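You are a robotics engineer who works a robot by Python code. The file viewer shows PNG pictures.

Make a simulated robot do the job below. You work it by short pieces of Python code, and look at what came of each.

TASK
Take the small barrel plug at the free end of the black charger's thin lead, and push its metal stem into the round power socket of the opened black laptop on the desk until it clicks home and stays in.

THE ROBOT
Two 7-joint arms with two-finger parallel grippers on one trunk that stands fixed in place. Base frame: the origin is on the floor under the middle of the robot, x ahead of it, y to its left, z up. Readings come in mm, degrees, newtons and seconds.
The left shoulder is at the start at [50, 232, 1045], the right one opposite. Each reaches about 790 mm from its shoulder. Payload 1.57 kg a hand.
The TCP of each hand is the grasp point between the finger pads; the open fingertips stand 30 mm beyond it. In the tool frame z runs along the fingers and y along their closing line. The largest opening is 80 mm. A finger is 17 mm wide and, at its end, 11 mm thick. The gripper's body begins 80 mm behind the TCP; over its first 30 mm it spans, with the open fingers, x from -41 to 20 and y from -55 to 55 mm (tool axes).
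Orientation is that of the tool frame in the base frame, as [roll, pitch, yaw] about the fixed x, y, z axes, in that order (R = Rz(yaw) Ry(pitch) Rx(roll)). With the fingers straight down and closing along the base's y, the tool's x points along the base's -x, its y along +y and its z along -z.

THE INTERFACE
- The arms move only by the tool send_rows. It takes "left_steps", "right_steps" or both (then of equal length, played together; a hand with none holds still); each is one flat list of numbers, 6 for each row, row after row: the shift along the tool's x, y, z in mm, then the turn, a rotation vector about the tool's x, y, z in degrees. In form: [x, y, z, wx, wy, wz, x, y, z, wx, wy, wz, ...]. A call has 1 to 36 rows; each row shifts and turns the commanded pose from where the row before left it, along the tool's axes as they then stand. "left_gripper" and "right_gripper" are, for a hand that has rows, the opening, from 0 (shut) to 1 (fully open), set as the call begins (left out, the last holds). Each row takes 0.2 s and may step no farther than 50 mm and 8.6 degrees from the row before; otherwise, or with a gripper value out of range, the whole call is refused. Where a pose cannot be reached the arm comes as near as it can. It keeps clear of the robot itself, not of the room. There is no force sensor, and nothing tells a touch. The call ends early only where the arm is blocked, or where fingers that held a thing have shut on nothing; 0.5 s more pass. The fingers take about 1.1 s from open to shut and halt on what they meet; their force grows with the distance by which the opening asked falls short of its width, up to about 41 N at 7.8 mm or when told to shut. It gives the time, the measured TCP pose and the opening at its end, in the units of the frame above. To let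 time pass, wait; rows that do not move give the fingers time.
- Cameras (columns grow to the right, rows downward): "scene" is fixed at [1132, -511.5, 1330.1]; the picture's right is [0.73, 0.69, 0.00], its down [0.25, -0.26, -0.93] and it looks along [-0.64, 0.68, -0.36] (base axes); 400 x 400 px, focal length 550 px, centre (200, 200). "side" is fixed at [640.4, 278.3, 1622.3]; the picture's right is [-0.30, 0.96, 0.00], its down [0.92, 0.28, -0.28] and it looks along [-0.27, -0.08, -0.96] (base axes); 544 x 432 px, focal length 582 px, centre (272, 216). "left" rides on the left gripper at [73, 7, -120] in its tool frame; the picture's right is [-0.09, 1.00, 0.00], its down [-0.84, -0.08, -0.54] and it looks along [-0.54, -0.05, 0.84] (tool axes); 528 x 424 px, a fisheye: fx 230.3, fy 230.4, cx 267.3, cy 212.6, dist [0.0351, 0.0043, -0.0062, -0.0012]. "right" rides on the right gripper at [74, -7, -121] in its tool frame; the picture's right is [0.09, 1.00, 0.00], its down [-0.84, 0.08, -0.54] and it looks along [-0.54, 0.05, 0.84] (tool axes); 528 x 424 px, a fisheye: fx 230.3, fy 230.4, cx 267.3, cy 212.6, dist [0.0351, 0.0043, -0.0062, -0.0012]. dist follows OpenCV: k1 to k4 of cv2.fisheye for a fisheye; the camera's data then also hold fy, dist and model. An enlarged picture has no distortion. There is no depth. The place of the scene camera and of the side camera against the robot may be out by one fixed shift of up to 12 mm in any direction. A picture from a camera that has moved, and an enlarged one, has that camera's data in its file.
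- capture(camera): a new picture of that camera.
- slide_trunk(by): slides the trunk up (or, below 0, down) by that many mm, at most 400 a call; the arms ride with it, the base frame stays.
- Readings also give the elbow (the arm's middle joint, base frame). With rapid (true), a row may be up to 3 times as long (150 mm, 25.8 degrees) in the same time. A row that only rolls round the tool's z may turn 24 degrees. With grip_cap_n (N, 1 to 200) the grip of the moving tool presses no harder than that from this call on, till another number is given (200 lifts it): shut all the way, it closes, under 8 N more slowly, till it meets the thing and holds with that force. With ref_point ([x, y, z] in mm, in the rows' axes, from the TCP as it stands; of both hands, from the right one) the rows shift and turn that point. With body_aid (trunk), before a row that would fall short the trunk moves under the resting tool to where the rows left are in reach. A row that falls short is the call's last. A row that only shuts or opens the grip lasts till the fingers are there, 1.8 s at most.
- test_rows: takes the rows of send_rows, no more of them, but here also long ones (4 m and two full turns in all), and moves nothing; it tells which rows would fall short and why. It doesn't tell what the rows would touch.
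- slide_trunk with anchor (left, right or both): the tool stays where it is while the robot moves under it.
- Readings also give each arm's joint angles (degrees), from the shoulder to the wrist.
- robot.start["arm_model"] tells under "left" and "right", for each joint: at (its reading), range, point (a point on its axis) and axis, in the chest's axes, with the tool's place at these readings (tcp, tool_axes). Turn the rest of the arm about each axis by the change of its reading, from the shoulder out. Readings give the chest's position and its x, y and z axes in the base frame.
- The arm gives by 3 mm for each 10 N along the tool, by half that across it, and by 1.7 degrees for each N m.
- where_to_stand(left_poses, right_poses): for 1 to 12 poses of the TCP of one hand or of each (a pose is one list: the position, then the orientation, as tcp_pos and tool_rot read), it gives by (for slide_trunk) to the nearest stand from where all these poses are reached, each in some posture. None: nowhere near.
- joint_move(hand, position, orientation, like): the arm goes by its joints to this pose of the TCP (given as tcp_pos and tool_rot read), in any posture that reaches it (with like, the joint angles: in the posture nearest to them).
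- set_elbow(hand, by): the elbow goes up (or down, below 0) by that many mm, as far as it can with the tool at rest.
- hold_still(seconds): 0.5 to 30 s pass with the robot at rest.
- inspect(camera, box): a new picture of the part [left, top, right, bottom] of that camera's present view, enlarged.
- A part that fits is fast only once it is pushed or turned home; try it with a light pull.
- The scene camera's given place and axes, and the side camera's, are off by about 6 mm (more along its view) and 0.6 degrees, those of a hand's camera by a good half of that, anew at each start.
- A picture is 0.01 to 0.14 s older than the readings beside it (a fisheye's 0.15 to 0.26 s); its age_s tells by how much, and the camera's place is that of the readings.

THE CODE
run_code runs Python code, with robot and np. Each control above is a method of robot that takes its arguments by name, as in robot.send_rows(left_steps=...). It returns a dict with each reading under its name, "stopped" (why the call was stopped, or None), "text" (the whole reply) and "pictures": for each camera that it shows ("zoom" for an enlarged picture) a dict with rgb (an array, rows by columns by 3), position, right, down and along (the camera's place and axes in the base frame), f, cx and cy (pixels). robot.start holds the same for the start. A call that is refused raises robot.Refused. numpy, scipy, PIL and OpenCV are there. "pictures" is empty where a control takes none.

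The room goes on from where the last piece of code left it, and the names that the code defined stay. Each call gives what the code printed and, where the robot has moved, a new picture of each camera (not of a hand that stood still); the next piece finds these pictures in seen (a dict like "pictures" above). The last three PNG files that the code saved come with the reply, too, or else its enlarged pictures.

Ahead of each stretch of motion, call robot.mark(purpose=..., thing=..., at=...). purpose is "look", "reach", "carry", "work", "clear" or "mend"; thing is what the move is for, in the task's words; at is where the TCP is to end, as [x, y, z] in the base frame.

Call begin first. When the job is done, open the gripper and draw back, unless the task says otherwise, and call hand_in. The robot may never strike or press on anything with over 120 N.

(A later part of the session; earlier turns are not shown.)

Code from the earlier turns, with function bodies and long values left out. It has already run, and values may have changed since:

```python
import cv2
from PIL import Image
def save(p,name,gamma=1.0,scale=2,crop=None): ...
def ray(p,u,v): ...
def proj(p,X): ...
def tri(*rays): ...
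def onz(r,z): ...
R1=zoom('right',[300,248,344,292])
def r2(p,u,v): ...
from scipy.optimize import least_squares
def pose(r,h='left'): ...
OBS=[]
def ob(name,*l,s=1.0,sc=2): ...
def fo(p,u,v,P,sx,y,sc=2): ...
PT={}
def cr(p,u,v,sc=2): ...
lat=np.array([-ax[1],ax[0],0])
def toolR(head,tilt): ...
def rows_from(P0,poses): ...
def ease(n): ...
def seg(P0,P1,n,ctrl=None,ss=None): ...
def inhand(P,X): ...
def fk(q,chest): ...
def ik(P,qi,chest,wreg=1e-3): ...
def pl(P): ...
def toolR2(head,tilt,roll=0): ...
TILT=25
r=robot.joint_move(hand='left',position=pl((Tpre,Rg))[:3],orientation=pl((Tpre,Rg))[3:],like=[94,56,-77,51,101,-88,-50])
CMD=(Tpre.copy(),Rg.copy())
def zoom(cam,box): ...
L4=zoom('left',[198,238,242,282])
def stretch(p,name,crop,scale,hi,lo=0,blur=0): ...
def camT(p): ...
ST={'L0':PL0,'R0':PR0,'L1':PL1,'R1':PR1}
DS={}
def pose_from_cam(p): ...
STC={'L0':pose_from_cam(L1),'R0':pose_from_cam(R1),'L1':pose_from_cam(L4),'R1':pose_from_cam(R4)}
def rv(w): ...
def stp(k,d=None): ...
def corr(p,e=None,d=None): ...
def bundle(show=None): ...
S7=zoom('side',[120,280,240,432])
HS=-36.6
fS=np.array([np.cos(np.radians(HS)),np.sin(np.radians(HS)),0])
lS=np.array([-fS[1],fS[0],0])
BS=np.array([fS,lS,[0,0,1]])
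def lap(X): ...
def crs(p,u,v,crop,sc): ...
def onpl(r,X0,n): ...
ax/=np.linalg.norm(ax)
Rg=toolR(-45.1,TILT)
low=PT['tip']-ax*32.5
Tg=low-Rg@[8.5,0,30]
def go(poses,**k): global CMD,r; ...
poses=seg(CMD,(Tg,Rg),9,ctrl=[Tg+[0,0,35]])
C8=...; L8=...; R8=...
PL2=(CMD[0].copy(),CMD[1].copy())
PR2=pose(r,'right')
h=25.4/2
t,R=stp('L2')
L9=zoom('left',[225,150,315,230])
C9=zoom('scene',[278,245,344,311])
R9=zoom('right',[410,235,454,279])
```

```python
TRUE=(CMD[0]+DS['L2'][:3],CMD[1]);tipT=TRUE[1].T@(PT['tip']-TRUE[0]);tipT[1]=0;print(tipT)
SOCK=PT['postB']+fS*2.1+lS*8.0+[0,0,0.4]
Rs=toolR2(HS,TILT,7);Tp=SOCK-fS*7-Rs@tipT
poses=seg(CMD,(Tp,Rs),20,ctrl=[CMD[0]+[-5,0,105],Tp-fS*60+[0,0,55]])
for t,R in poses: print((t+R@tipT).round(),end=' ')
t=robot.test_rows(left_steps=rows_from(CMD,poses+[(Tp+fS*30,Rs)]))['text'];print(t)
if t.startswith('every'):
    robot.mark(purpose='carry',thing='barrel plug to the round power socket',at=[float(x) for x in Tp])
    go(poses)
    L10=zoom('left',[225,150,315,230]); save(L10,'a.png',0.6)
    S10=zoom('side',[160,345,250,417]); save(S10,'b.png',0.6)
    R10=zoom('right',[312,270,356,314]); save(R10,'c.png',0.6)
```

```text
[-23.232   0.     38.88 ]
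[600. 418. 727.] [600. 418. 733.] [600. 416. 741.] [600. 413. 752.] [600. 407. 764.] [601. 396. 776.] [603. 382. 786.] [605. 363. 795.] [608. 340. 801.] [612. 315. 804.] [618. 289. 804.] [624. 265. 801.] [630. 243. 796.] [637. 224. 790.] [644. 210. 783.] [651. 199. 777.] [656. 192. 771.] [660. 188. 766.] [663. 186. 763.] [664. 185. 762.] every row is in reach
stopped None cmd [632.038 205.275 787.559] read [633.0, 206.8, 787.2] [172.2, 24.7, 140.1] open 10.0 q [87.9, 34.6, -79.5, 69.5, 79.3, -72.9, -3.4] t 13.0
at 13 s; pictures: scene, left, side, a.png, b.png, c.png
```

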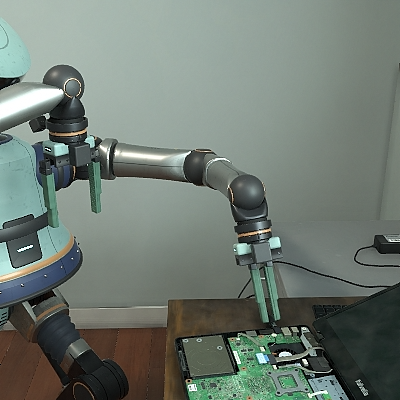

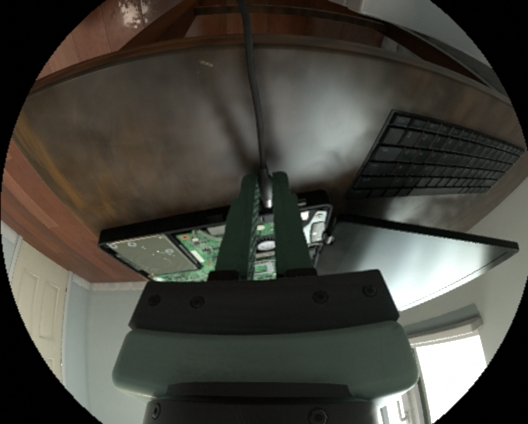

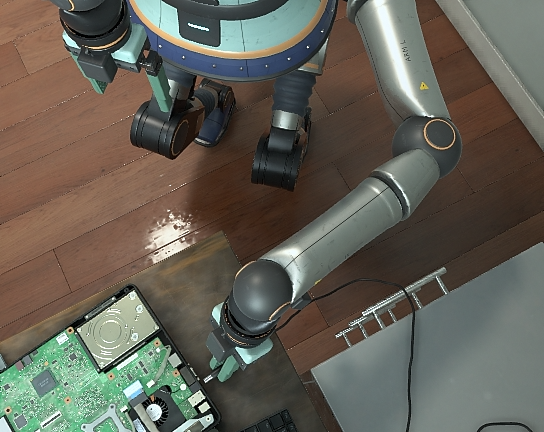

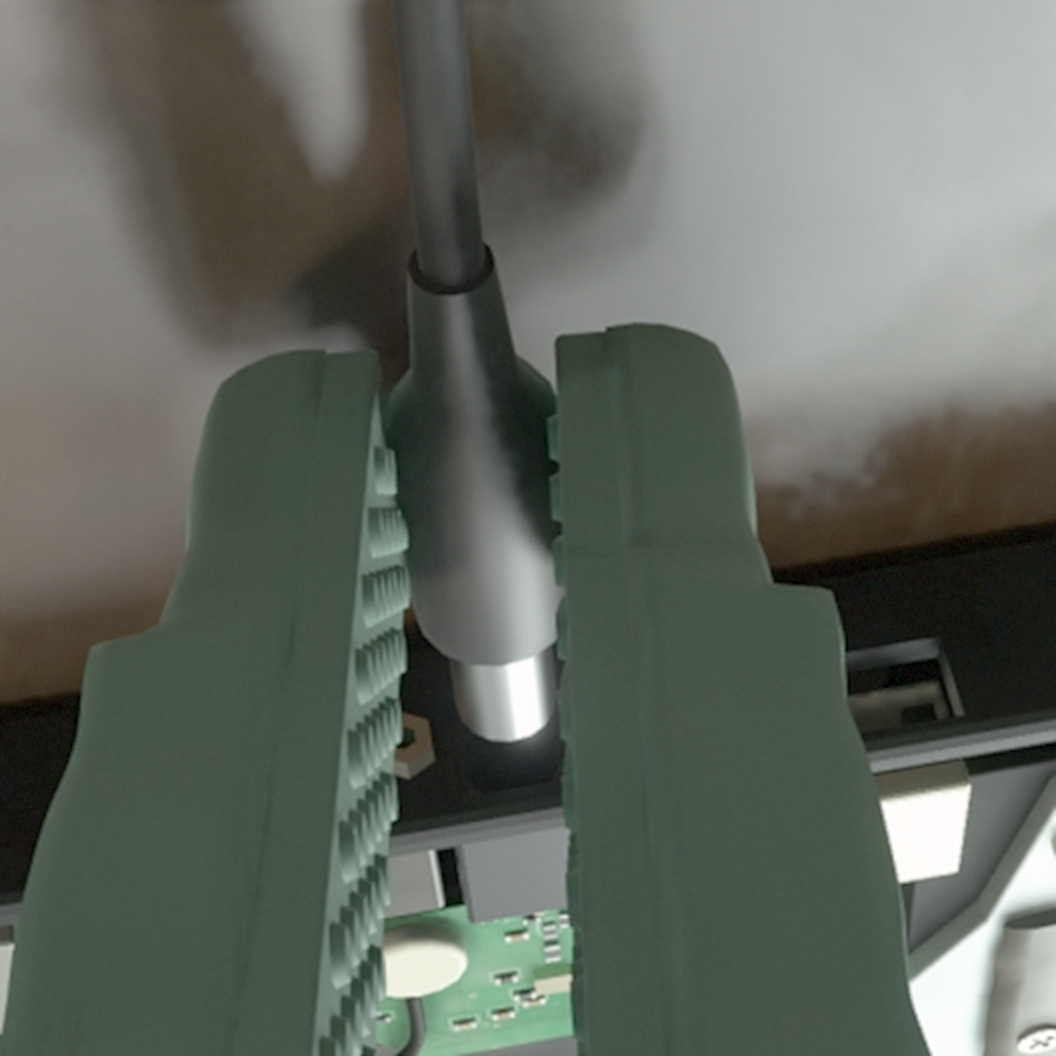

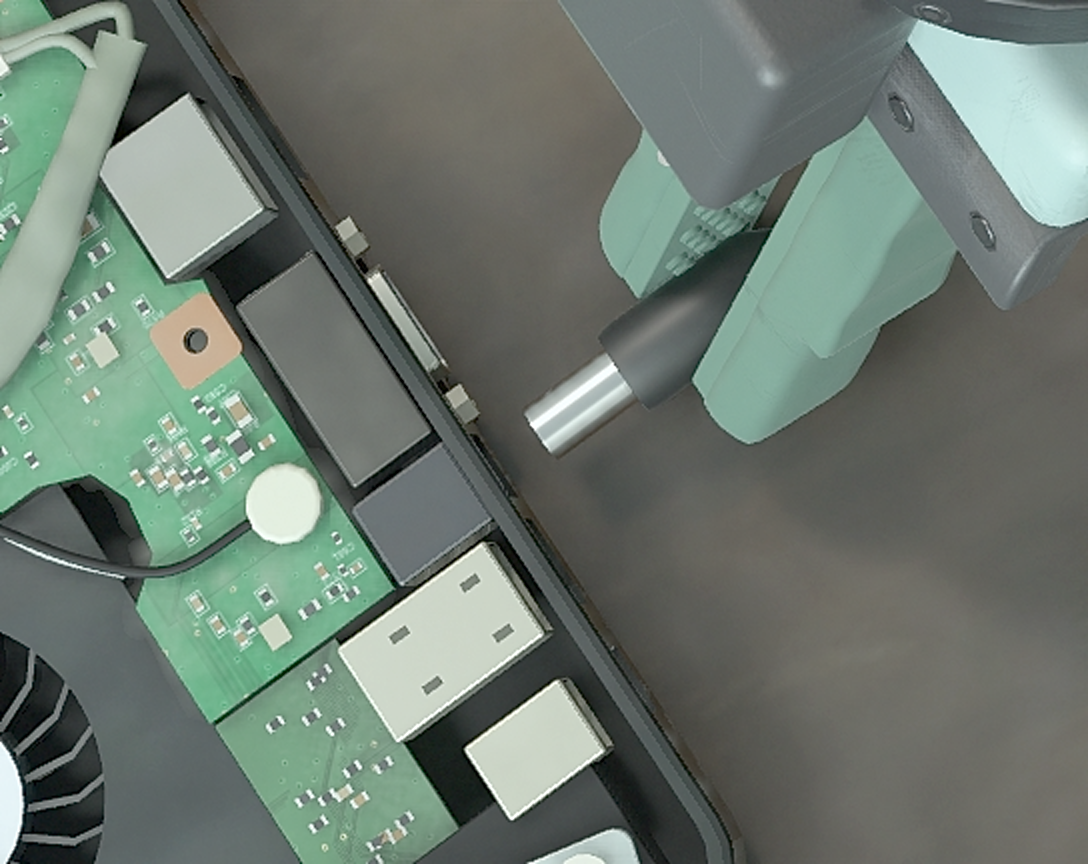

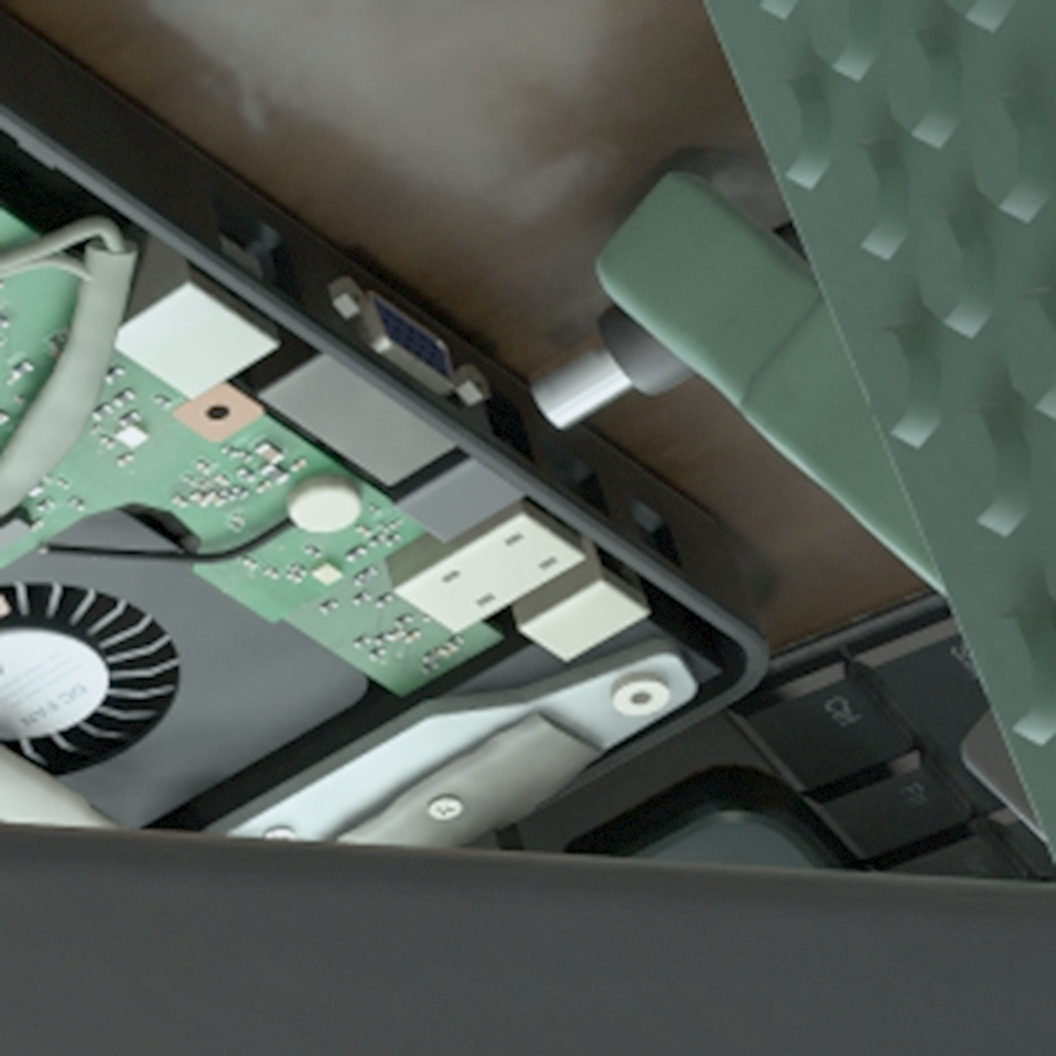

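```python
PL3=(CMD[0].copy(),CMD[1].copy());ST['L3']=PL3;STC['L3']=pose_from_cam(L10);L10['st']='L3'
PR3=pose(r,'right');ST['R3']=PR3;STC['R3']=pose_from_cam(R10);R10['st']='R3'
def avg(cam,box,n=4):
    ps=[zoom(cam,box) for _ in range(n)];p=ps[0];print('diff',np.abs(ps[0]['rgb'].astype(float)-ps[1]['rgb']).mean());p['rgb']=np.mean([q['rgb'] for q in ps],0);return p
L11=avg('left',[247,185,291,229]);L11['st']='L3';stretch(L11,'a.png',[174,150,354,330],6,45)
C11=zoom('scene',[244,295,310,361]);save(C11,'b.png',0.6)
L12=zoom('left',[180,160,350,290]);L12['st']='L3';save(L12,'c.png',0.7)
```

```text
diff 2.221289600550964
at 13 s; pictures: a.png, b.png, c.png
```

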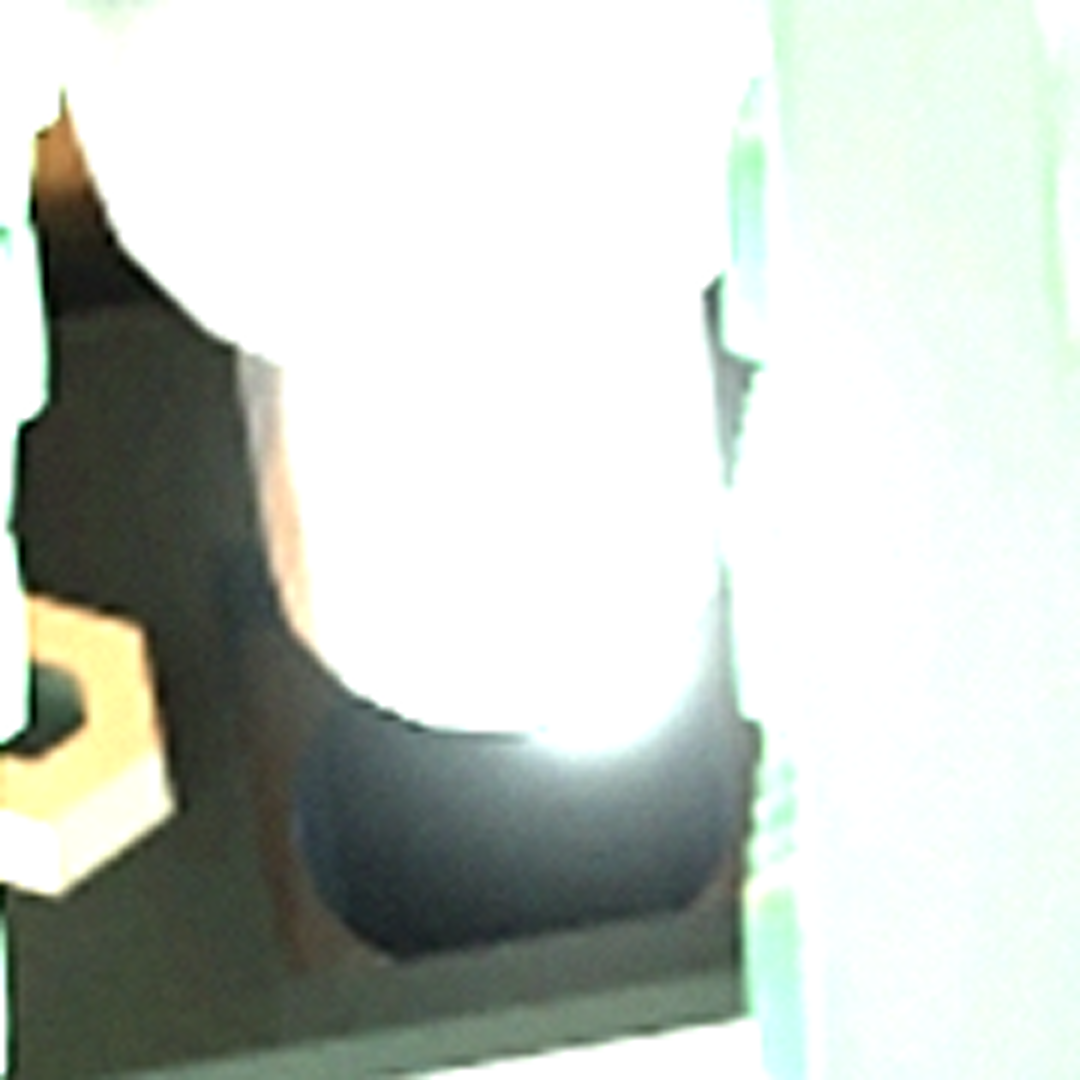

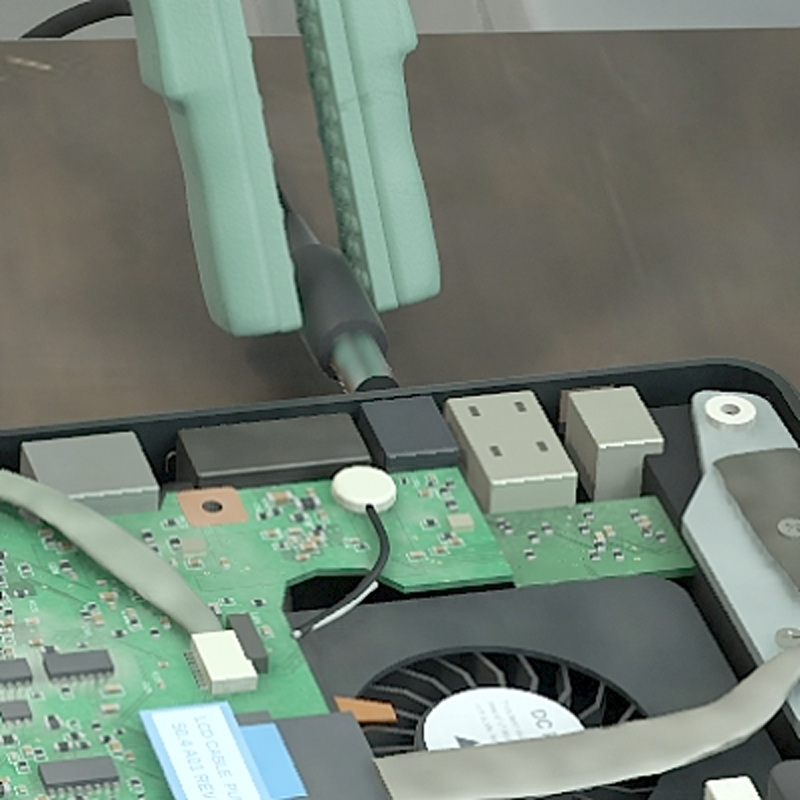

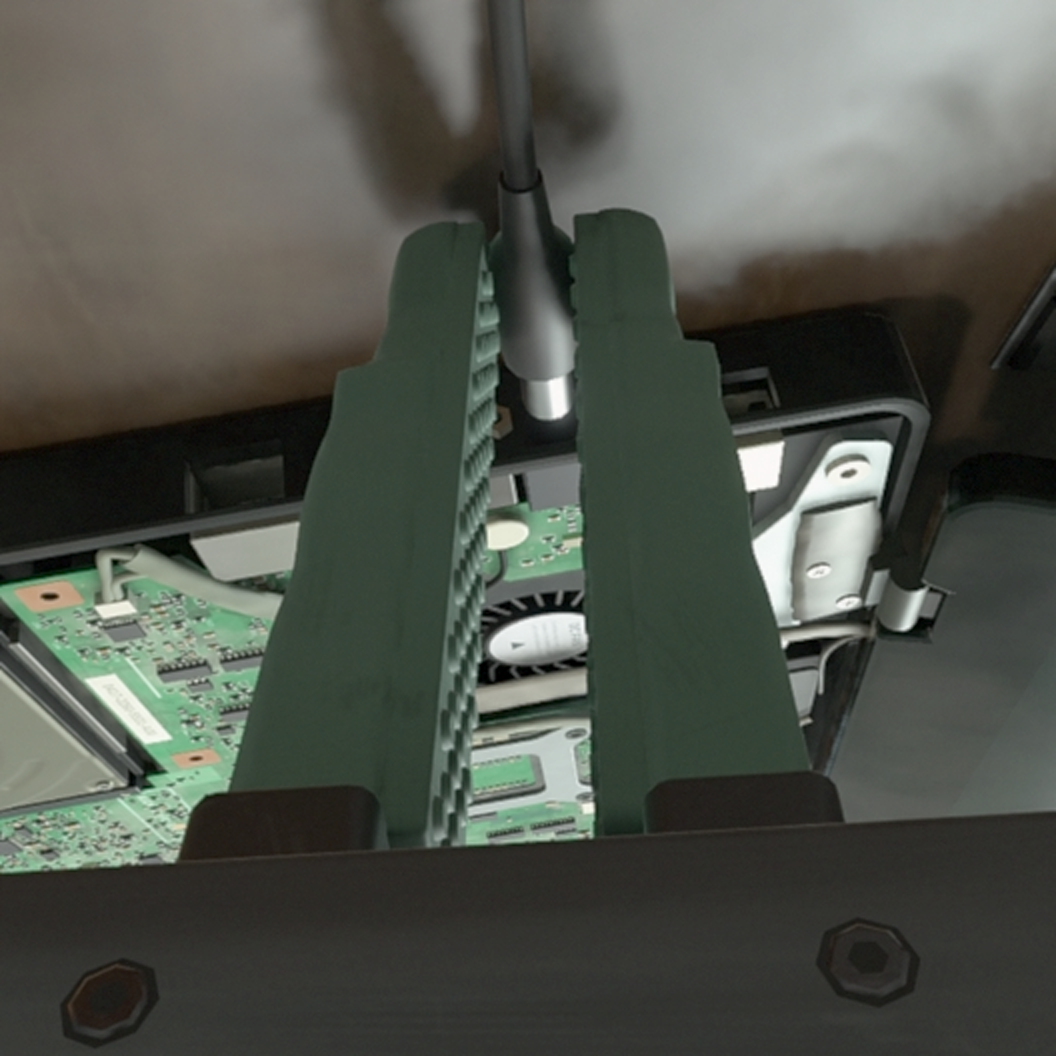

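```python
def obc(name,p,u,v,crop,sc,s=1.): OBS.append((p,crop[0]+(u+.5)/sc,crop[1]+(v+.5)/sc,name,s))
ob('screw',(R10,641,697),(L12,848,470));ob('copper',(R10,218,412));ob('mic',(R10,325,507),(L12,501,536),s=1.5)
ob('u1',(R10,513,540));ob('u2',(R10,547,562));ob('u3',(R10,450,576));ob('u4',(R10,485,600))
ob('copper2',(L12,49,597),(S7,414,359),(R1,94,92))
ob('copper3',(L12,195,759),(S7,153,547),(L4,146,821))
ob('screw2',(L12,819,571),(R10,444,810),(L4,958,649),(R1,536,650))
obc('postB',L11,30,707,[174,150],6,1.5)
fo(C11,302,329,PL3,-1,-5);fo(C11,378,311,PL3,-1,5);fo(S10,693,380,PL3,-1,5);fo(L10,377,351,PL3,1,-5);fo(L10,556,336,PL3,1,5)
ob('tip3',(S10,541,435),(R10,546,407),s=1);obc('tip3',L11,495,555,[174,150],6,2)
ob('sh3',(S10,624,373),(R10,623,359),s=1.5);ob('sh3',(L10,491,598),s=3)
obc('bore',L11,514,800,[174,150],6,3);obc('bore',L4,508,418,[160,180],8,1)
obc('cutTL',L4,303,555,[160,180],8,1);obc('cutTL',L11,255,982,[174,150],6,2);ob('cutTL',(R10,488,431),s=2)
bundle(['postB','tip3','sh3','bore','cutTL'])
for n in ['tip3','sh3','bore','cutTL']: print(n,lap(PT[n]))
t,R=stp('L3');print('model tip',lap(t+R@tipT))
# overlay
def circ(C,rad): return [C+rad*(np.cos(a)*lS+np.sin(a)*np.array([0,0,1])) for a in np.linspace(0,2*np.pi,36,endpoint=False)]
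def overlay(p,name,Xc,half,sc,hi,sets):
    q=corr(p);c=proj(q,Xc).round().astype(int);x0,y0=c-half
    im=(np.clip(p['rgb'][y0:y0+2*half,x0:x0+2*half]/hi,0,1)**.6*255).astype(np.uint8);im=cv2.resize(im,None,fx=sc,fy=sc,interpolation=cv2.INTER_CUBIC)
    for pts,col in sets:
        for X in pts:
            u=(proj(q,X)-[x0,y0])*sc-.5;cv2.circle(im,tuple(int(round(k)) for k in u),1,col,-1)
    return im
sets=[(circ(PT['tip3'],3.6),(255,0,0)),(circ(PT['bore'],3.8),(0,255,0)),(circ(PT['sh3'],5.5),(255,255,0))]
ims=[overlay(L11,'',PT['tip3'],90,3,150,sets),overlay(S10,'',PT['tip3'],90,3,200,sets),overlay(C11,'',PT['tip3'],45,6,200,sets),overlay(L4,'',PT['bore'],45,6,40,sets[1:2])]
Image.fromarray(np.vstack([np.hstack(ims[:2]),np.hstack(ims[2:])])).save('a.png')
```

```text
left [ 0.644  3.01  -8.766 -0.054  0.127 -0.428]
right [-1.398 -1.401  4.849  0.177 -0.019 -0.342]
side [ 1.908  3.984 -8.559  0.272 -0.103  0.02 ]
scene [ 3.429 -0.192 -4.332 -0.351  0.193  0.158]
L0 [ 0.3   -1.378 -0.404 -0.008 -0.003 -0.055] [ 286.2    333.322 1083.296]
R0 [-0.257 -0.182  0.424  0.029 -0.034 -0.041] [ 347.743   -0.882 1069.424]
L1 [-1.693 -0.72   1.06  -0.044  0.032  0.097] [560.907 458.18  836.86 ]
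R1 [-0.145  0.272  0.08  -0.008  0.03  -0.008] [347.955  -1.528 970.18 ]
L2 [-0.259 -1.183  0.259 -0.015  0.006 -0.025] [573.914 442.57  752.141]
R2 [-0.119  0.439 -0.111 -0.017 -0.007 -0.007] [348.081  -1.361 969.989]
L3 [-0.129  0.285  0.261  0.117 -0.023 -0.042] [631.908 205.561 787.819]
R3 [-0.258  0.497 -0.091 -0.009 -0.007  0.006] [347.942  -1.203 970.009]
w,dy [8.071 0.807] rms 0.5666891635645275
bore [671.385 179.468 762.173] [0.602 0.716 0.561]
cutTL [666.953 176.801 766.192] [0.486 0.474 0.467]
postB [663.076 175.782 761.672] [0.464 0.423 0.476]
sh3 [654.882 192.216 762.841] [0.482 0.429 0.581]
tip3 [664.499 184.98  763.268] [0.433 0.391 0.454]
big left 379.5 629.5 tip [ 1.71  -1.019]
big side 541.5 435.5 tip3 [-1.817 -0.126]
tip3 [-4.342  8.233  1.596]
sh3 [-16.377   8.309   1.17 ]
bore [4.473 7.914 0.501]
cutTL [2.505 3.13  4.521]
model tip [-5.31   8.442  0.891]
at 13 s; pictures: a.png
```

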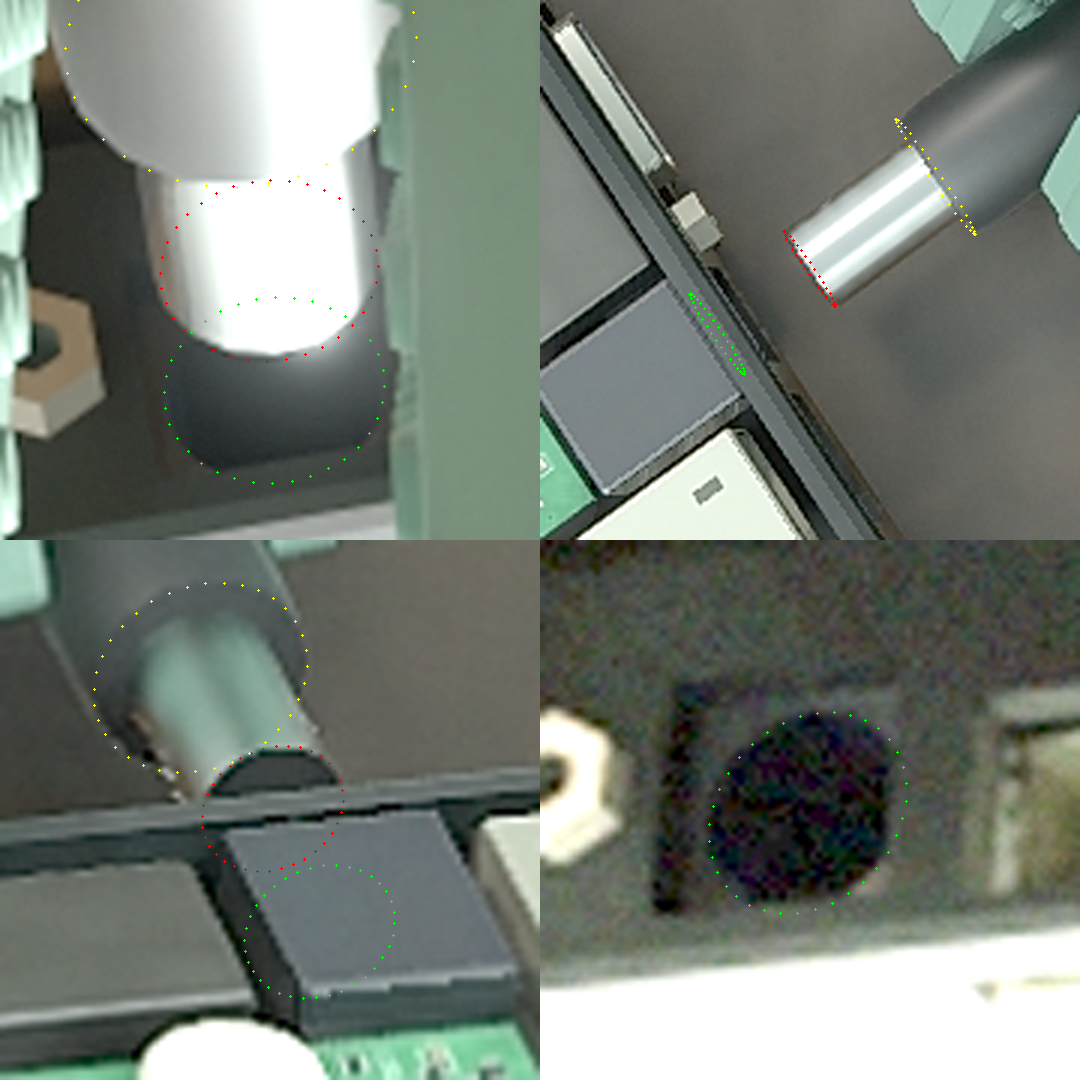

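```python
Tm=CMD[0]+fS*5.5-lS*0.3+[0,0,-1.0]
robot.mark(purpose='work',thing='push the barrel plug into the round power socket',at=[float(x) for x in Tm+fS*14])
go(seg(CMD,(Tm,Rs),3))
def views():
    global Lv,Sv,Rv,Cv
    Lv=zoom('left',[247,185,291,229]);Sv=zoom('side',[160,345,250,417]);Rv=zoom('right',[312,270,356,314]);Cv=zoom('scene',[244,295,310,361]);Rv['st']='R3'
    def cut(p,x,y,n,hi):
        im=(np.clip(p['rgb'][y:y+n,x:x+n]/hi,0,1)**.55*255).astype(np.uint8);return cv2.resize(im,(540,540),interpolation=cv2.INTER_CUBIC)
    Image.fromarray(np.vstack([np.hstack([cut(Lv,174,170,180,150),cut(Sv,180,120,180,220)]),np.hstack([cut(Rv,180,110,180,220),cut(Cv,90,80,180,220)])])).save('v.png')
views()
```

```text
stopped None cmd [636.274 201.755 786.559] read [636.0, 200.9, 786.7] [172.2, 24.7, 140.1] open 10.0 q [87.9, 33.3, -79.4, 68.0, 79.2, -72.9, -3.7] t 14.0
at 14 s; pictures: scene, left, side, v.png
```

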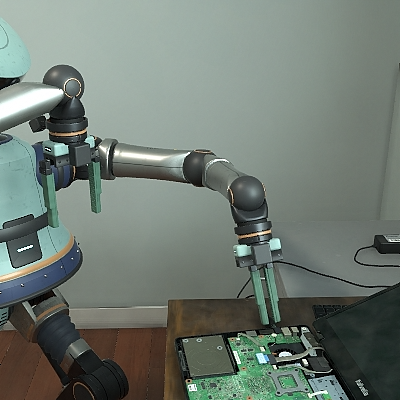

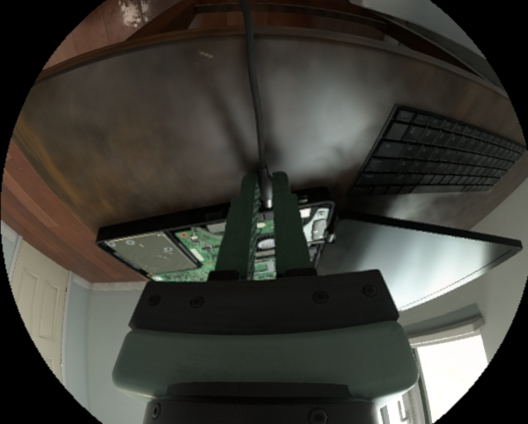

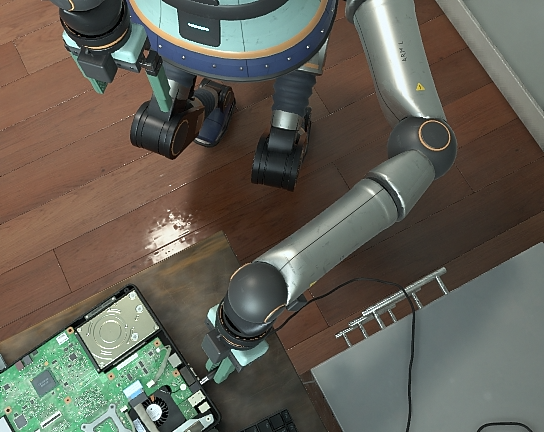

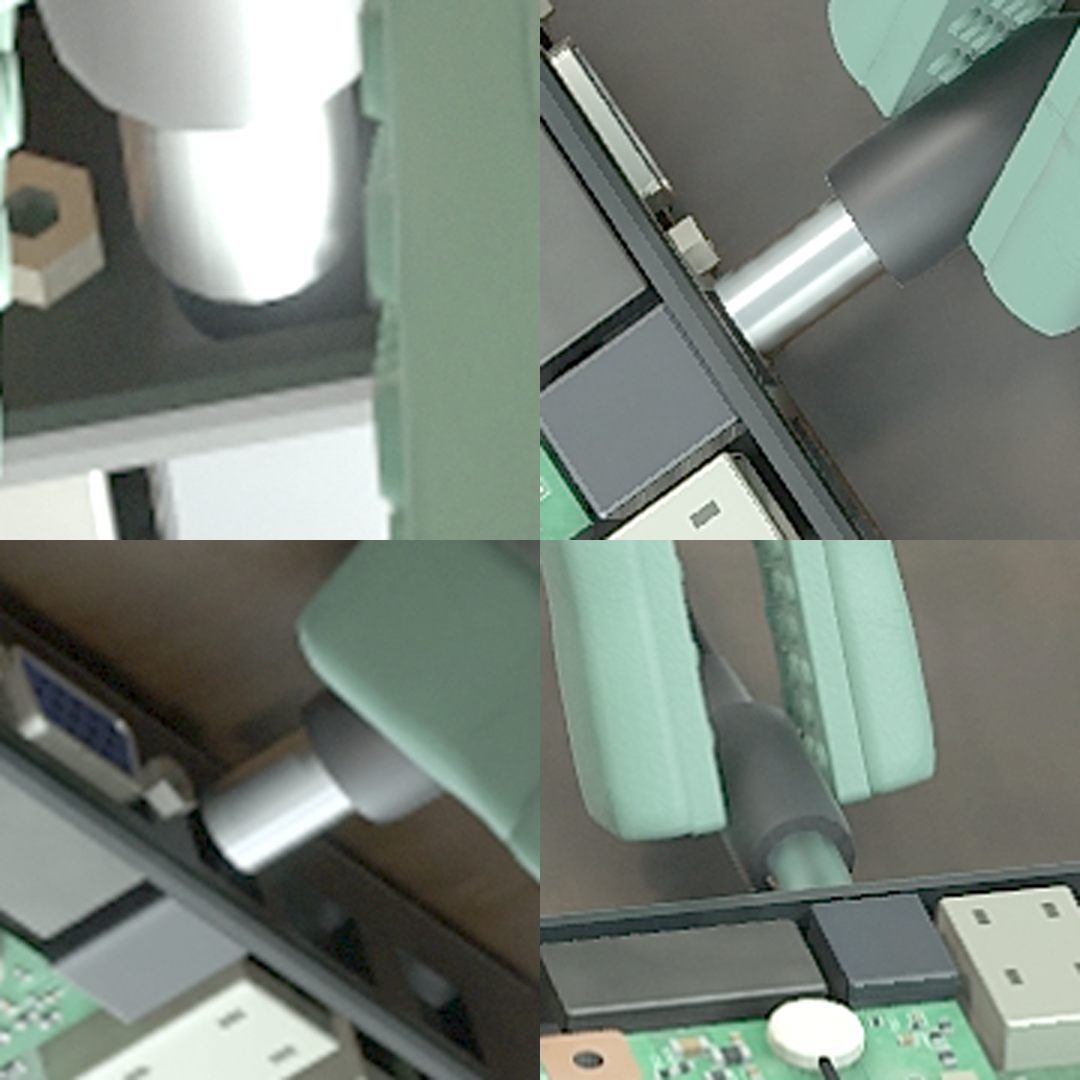

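```python
def track(pa,pb,u,v,h=14,s=70):
    A=cv2.cvtColor(pa['rgb'].astype(np.uint8),cv2.COLOR_RGB2GRAY).astype(np.float32);B=cv2.cvtColor(pb['rgb'].astype(np.uint8),cv2.COLOR_RGB2GRAY).astype(np.float32)
    A=cv2.GaussianBlur(A,(0,0),.8);B=cv2.GaussianBlur(B,(0,0),.8)
    T=A[v-h:v+h,u-h:u+h];x0=max(0,u-h-s);y0=max(0,v-h-s);M=cv2.matchTemplate(B[y0:v+h+s,x0:u+h+s],T,cv2.TM_CCOEFF_NORMED)
    y,x=np.unravel_index(M.argmax(),M.shape)
    f=lambda a,b,c:0.5*(a-c)/(a-2*b+c)
    return np.array([x0+x+h+f(*M[y,x-1:x+2])-u,y0+y+h+f(*M[y-1:y+2,x])-v]),M.max()
def shift(items,X):
    ds=[(pa,)+track(pa,pb,u,v,h) for pa,pb,u,v,h in items];print([(d[1].round(2),round(float(d[2]),2)) for d in ds])
    s=least_squares(lambda d:np.concatenate([proj(corr(p),X+BS.T@d)-proj(corr(p),X)-m for p,m,c in ds]),np.zeros(3));return s.x,s.fun
def meas():
    d,e=shift([(S10,Sv,374,212,14),(R10,Rv,308,126,14),(C11,Cv,210,142,14)],PT['sh3']-fS*8);print('finger shift',d,e,'tip~',lap(PT['tip3'])+[-.3,-.1,-.25]+d)
    d,e=shift([(S10,Sv,225,315,30),(R10,Rv,250,285,25),(C11,Cv,255,220,18)],PT['u1']);print('laptop shift',d,e)
meas()
print(lap(tri(crs(Sv,866-540,231,[180,120],3),crs(Rv,336,766-540,[180,110],3))[0]))
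print(shift([(S10,Sv,312,186,22),(R10,Rv,311,180,18),(C11,Cv,178,165,12)],PT['sh3']))
print(track(L11,Lv,190,272,14))
```

```text
[(array([-23.9 ,  10.06]), 1.0), (array([-18.39,   7.09]), 0.98), (array([ 1.33, 12.01]), 1.0)]
finger shift [ 5.422 -1.19  -0.276] [ 2.554 -0.318 -2.802  0.73   0.17  -0.651] tip~ [0.78  6.944 1.07 ]
[(array([0., 0.]), 1.0), (array([0.14, 0.05]), 1.0), (array([-0.03, -0.02]), 1.0)]
laptop shift [-0.011  0.005  0.015] [ 0.041 -0.009 -0.075 -0.012  0.039 -0.046]
[-10.846   7.132   0.875]
[(array([-23.74,  10.1 ]), 1.0), (array([-18.69,   6.74]), 1.0), (array([ 0.9 , 12.13]), 0.98)]
(array([ 5.425, -1.25 , -0.324]), array([ 2.207, -0.536, -2.471,  0.707,  0.446, -0.448]))
(array([  2.708, -53.031]), np.float32(0.6956732))
at 14 s; pictures: none, as the robot has not moved
```

```python
print([p['age_s'] for p in (Lv,Sv,Rv,Cv)])
old=(Lv,Sv,Rv,Cv)
views();meas();print([p['age_s'] for p in (Lv,Sv,Rv,Cv)])
print(track(old[0],Lv,190,240,14))
```

```text
[0.195, 0.086, 0.219, 0.083]
[(array([-23.9 ,  10.05]), 1.0), (array([-18.4 ,   7.09]), 0.98), (array([ 1.33, 12.01]), 1.0)]
finger shift [ 5.422 -1.191 -0.276] [ 2.552 -0.315 -2.799  0.729  0.166 -0.65 ] tip~ [0.78  6.942 1.07 ]
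[(array([0., 0.]), 1.0), (array([0.13, 0.05]), 1.0), (array([-0.03, -0.02]), 1.0)]
laptop shift [-0.01   0.005  0.014] [ 0.038 -0.01  -0.072 -0.013  0.04  -0.045]
[0.195, 0.086, 0.219, 0.083]
(array([0.015, 0.041]), np.float32(0.9994445))
at 14 s; pictures: v.png
```

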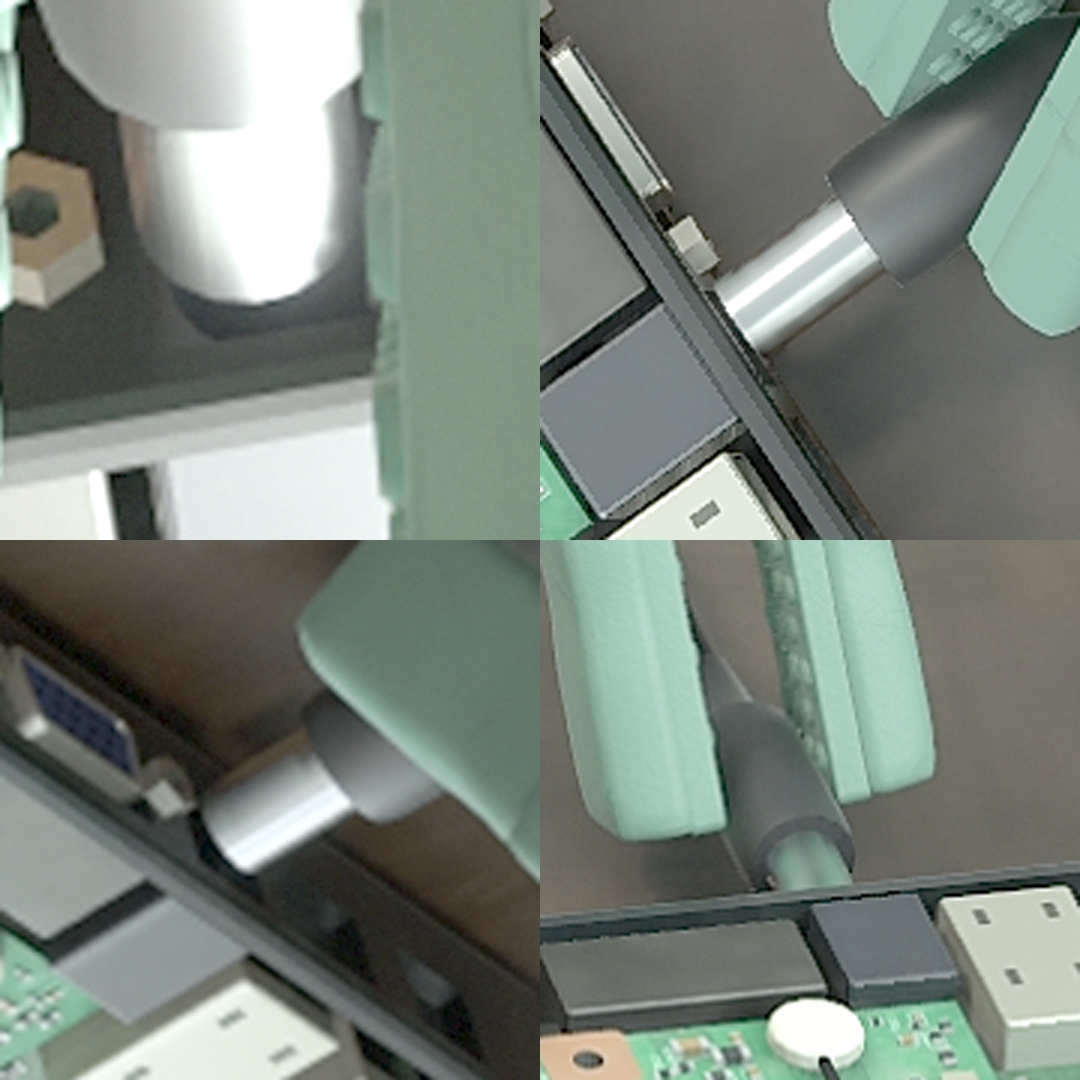

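```python
r=robot.hold_still(seconds=0.5);print(r['left_tcp_pos'],r['chest position'])
views();meas();print([p['age_s'] for p in (Lv,Sv,Rv,Cv)])
print(track(old[0],Lv,190,240,14))
print(shift([(S10,Sv,312,186,22),(R10,Rv,311,180,18),(C11,Cv,178,165,12)],PT['sh3']))
```

```text
[636.0, 201.0, 786.7] [-0.6, 0.2, 945.6]
[(array([-23.87,  10.57]), 0.99), (array([-22.92,   8.81]), 0.99), (array([ 1.7 , 12.16]), 1.0)]
finger shift [ 5.955 -1.332 -0.182] [ 0.314  0.027 -0.275  0.129 -0.12  -0.016] tip~ [1.313 6.802 1.164]
[(array([0., 0.]), 1.0), (array([-0.15, -0.13]), 1.0), (array([-0.03, -0.02]), 1.0)]
laptop shift [ 0.003 -0.013 -0.02 ] [-0.033 -0.038  0.084  0.047 -0.014  0.09 ]
[0.173, 0.064, 0.198, 0.094]
(array([ 0.093, -5.498]), np.float32(0.93164283))
[(array([-23.72,  10.47]), 0.99), (array([-23.31,   8.6 ]), 0.99), (array([ 1.07, 12.2 ]), 0.98)]
(array([ 5.952, -1.438, -0.176]), array([-0.132, -0.22 ,  0.134,  0.034,  0.225,  0.13 ]))
at 15 s; pictures: scene, side, v.png
```

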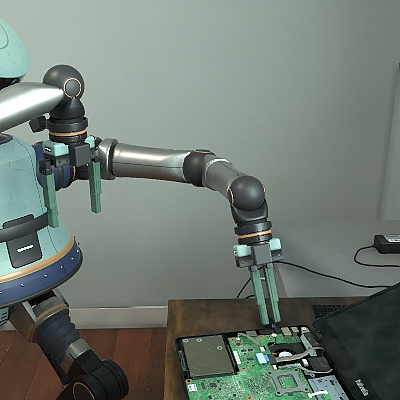

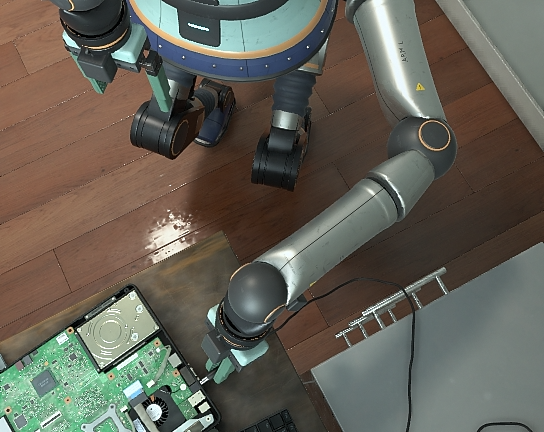

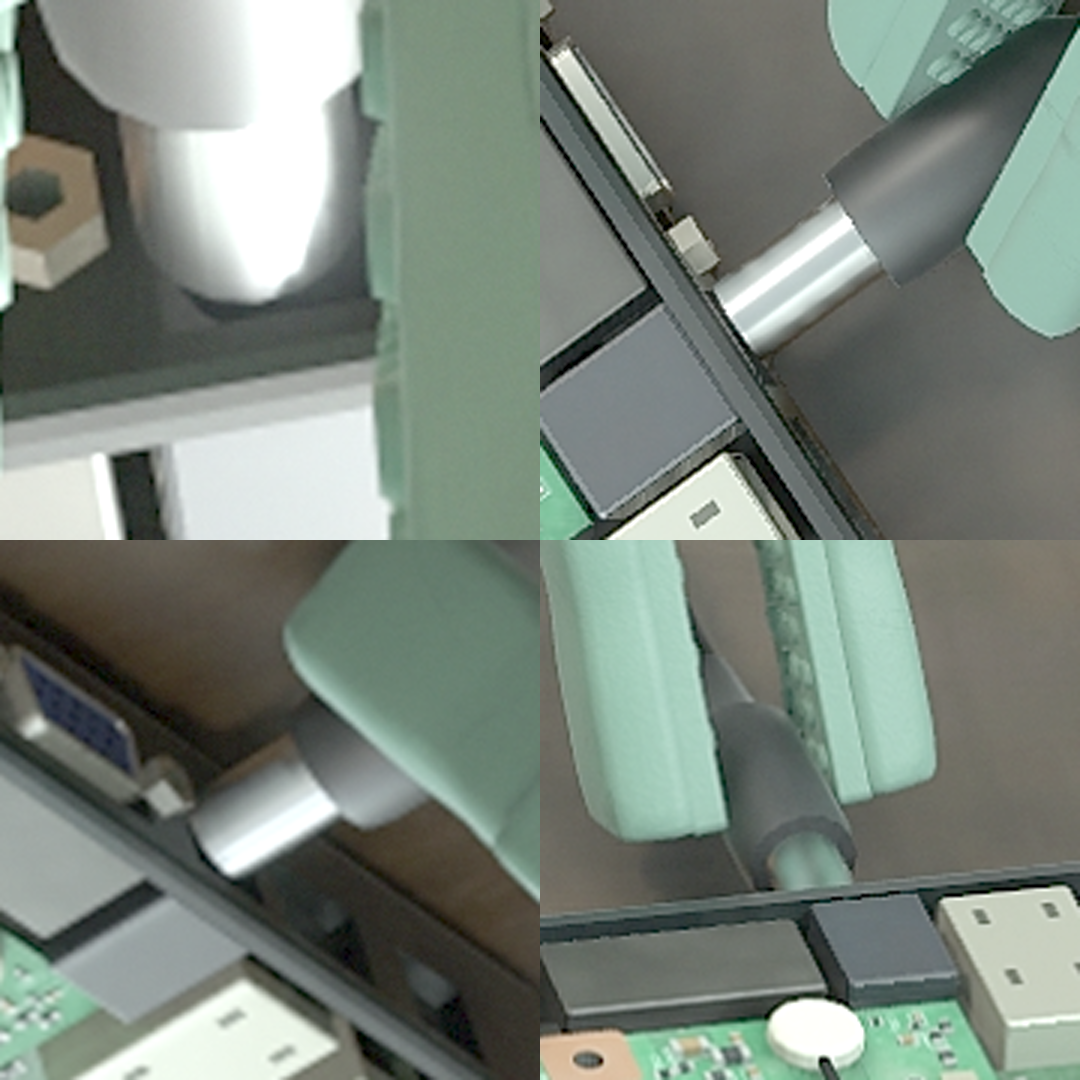

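```python
P=(CMD[0]+fS*0.4+lS*1.05+[0,0,-0.85],Rs)
go([P,P,P])
views();meas()
print(shift([(S10,Sv,312,186,22),(R10,Rv,311,180,18),(C11,Cv,178,165,12)],PT['sh3']))
```

```text
stopped None cmd [637.221 202.36  785.709] read [636.2, 201.4, 786.3] [172.2, 24.7, 140.1] open 10.0 q [87.8, 33.3, -79.4, 67.8, 79.2, -72.7, -3.9] t 15.2
[(array([-21.18,  14.87]), 1.0), (array([-20.83,   7.61]), 0.98), (array([ 5.17, 15.24]), 1.0)]
finger shift [ 6.006 -0.164 -1.243] [ 0.651  0.037 -0.827  0.046  0.059 -0.377] tip~ [1.364 7.969 0.103]
[(array([ 0., -0.]), 1.0), (array([ 0.02, -0.02]), 1.0), (array([-0.02, -0.02]), 1.0)]
laptop shift [-0.005 -0.001  0.001] [ 0.01  -0.016 -0.007  0.012  0.011  0.01 ]
[(array([-21.29,  14.72]), 1.0), (array([-21.08,   7.18]), 1.0), (array([ 4.88, 15.3 ]), 0.98)]
(array([ 6.019, -0.263, -1.26 ]), array([ 0.464, -0.103, -0.556,  0.114,  0.125, -0.147]))
at 15 s; pictures: scene, side, v.png
```

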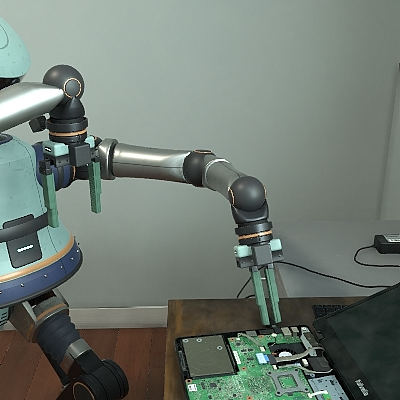

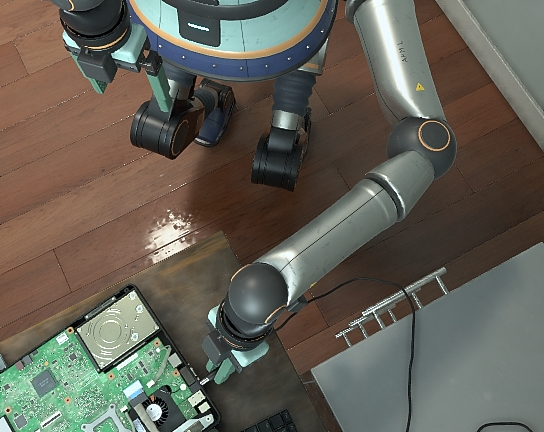

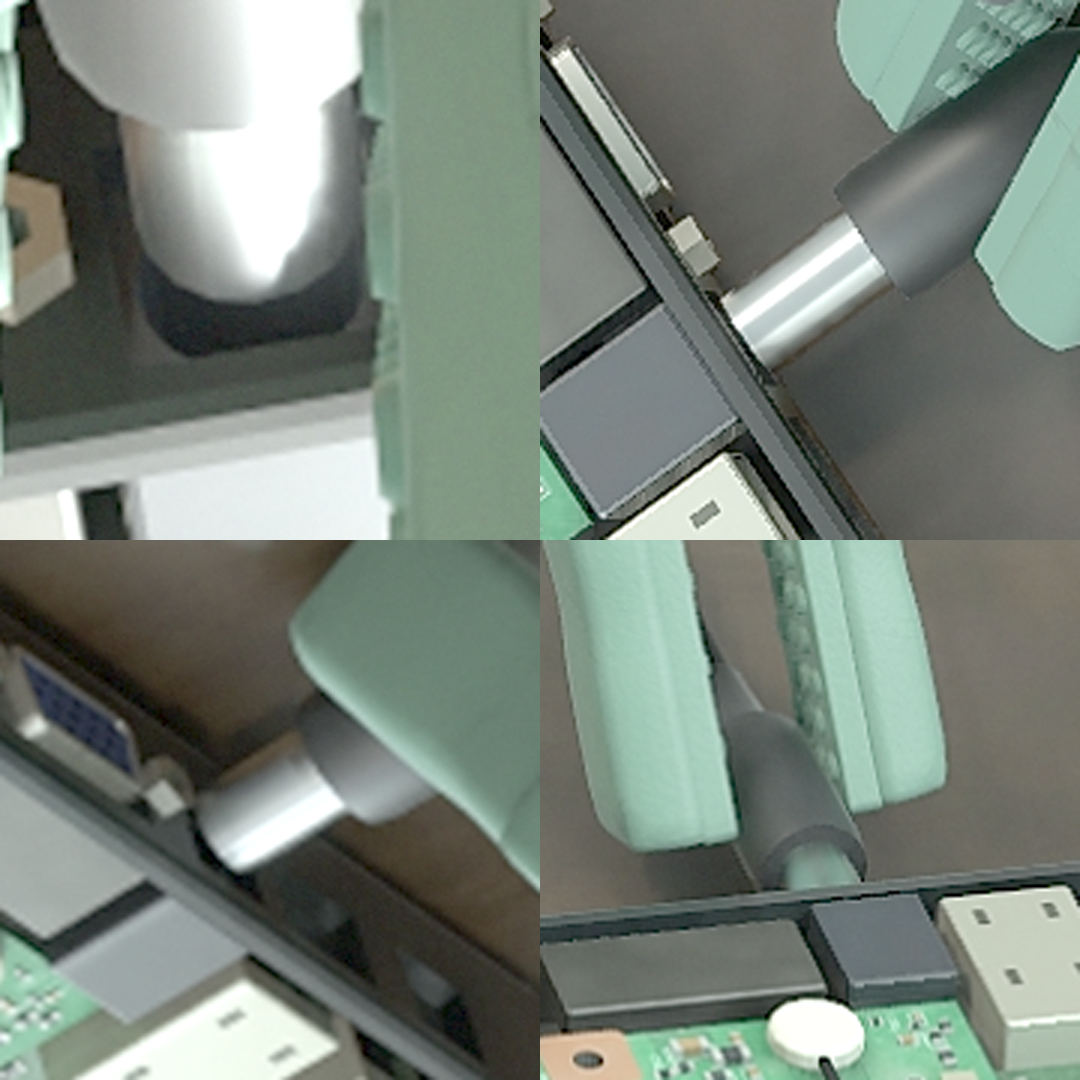

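```python
T_mouth=CMD[0].copy()
P=(CMD[0]+fS*7+[0,0,0.1],Rs)
go(seg(CMD,P,5)+[P])
views();meas()
```

```text
stopped None cmd [642.841 198.186 785.809] read [638.7, 201.9, 786.4] [172.3, 23.7, 140.2] open 10.0 q [88.1, 32.0, -79.5, 65.6, 79.5, -73.8, -4.7] t 16.5
[(array([-23.5 ,  18.98]), 1.0), (array([-26.13,   9.07]), 0.97), (array([ 7.7 , 17.87]), 1.0)]
finger shift [ 7.23   0.123 -1.677] [-0.377  0.1    0.69   0.12  -0.387  0.448] tip~ [ 2.589  8.256 -0.331]
[(array([0.01, 0.06]), 1.0), (array([-2.38, -1.24]), 1.0), (array([ 0.01, -0.02]), 1.0)]
laptop shift [ 0.133 -0.142 -0.245] [-0.69  -0.224  1.349  0.408 -0.38   1.051]
at 17 s; pictures: scene, side, v.png
```

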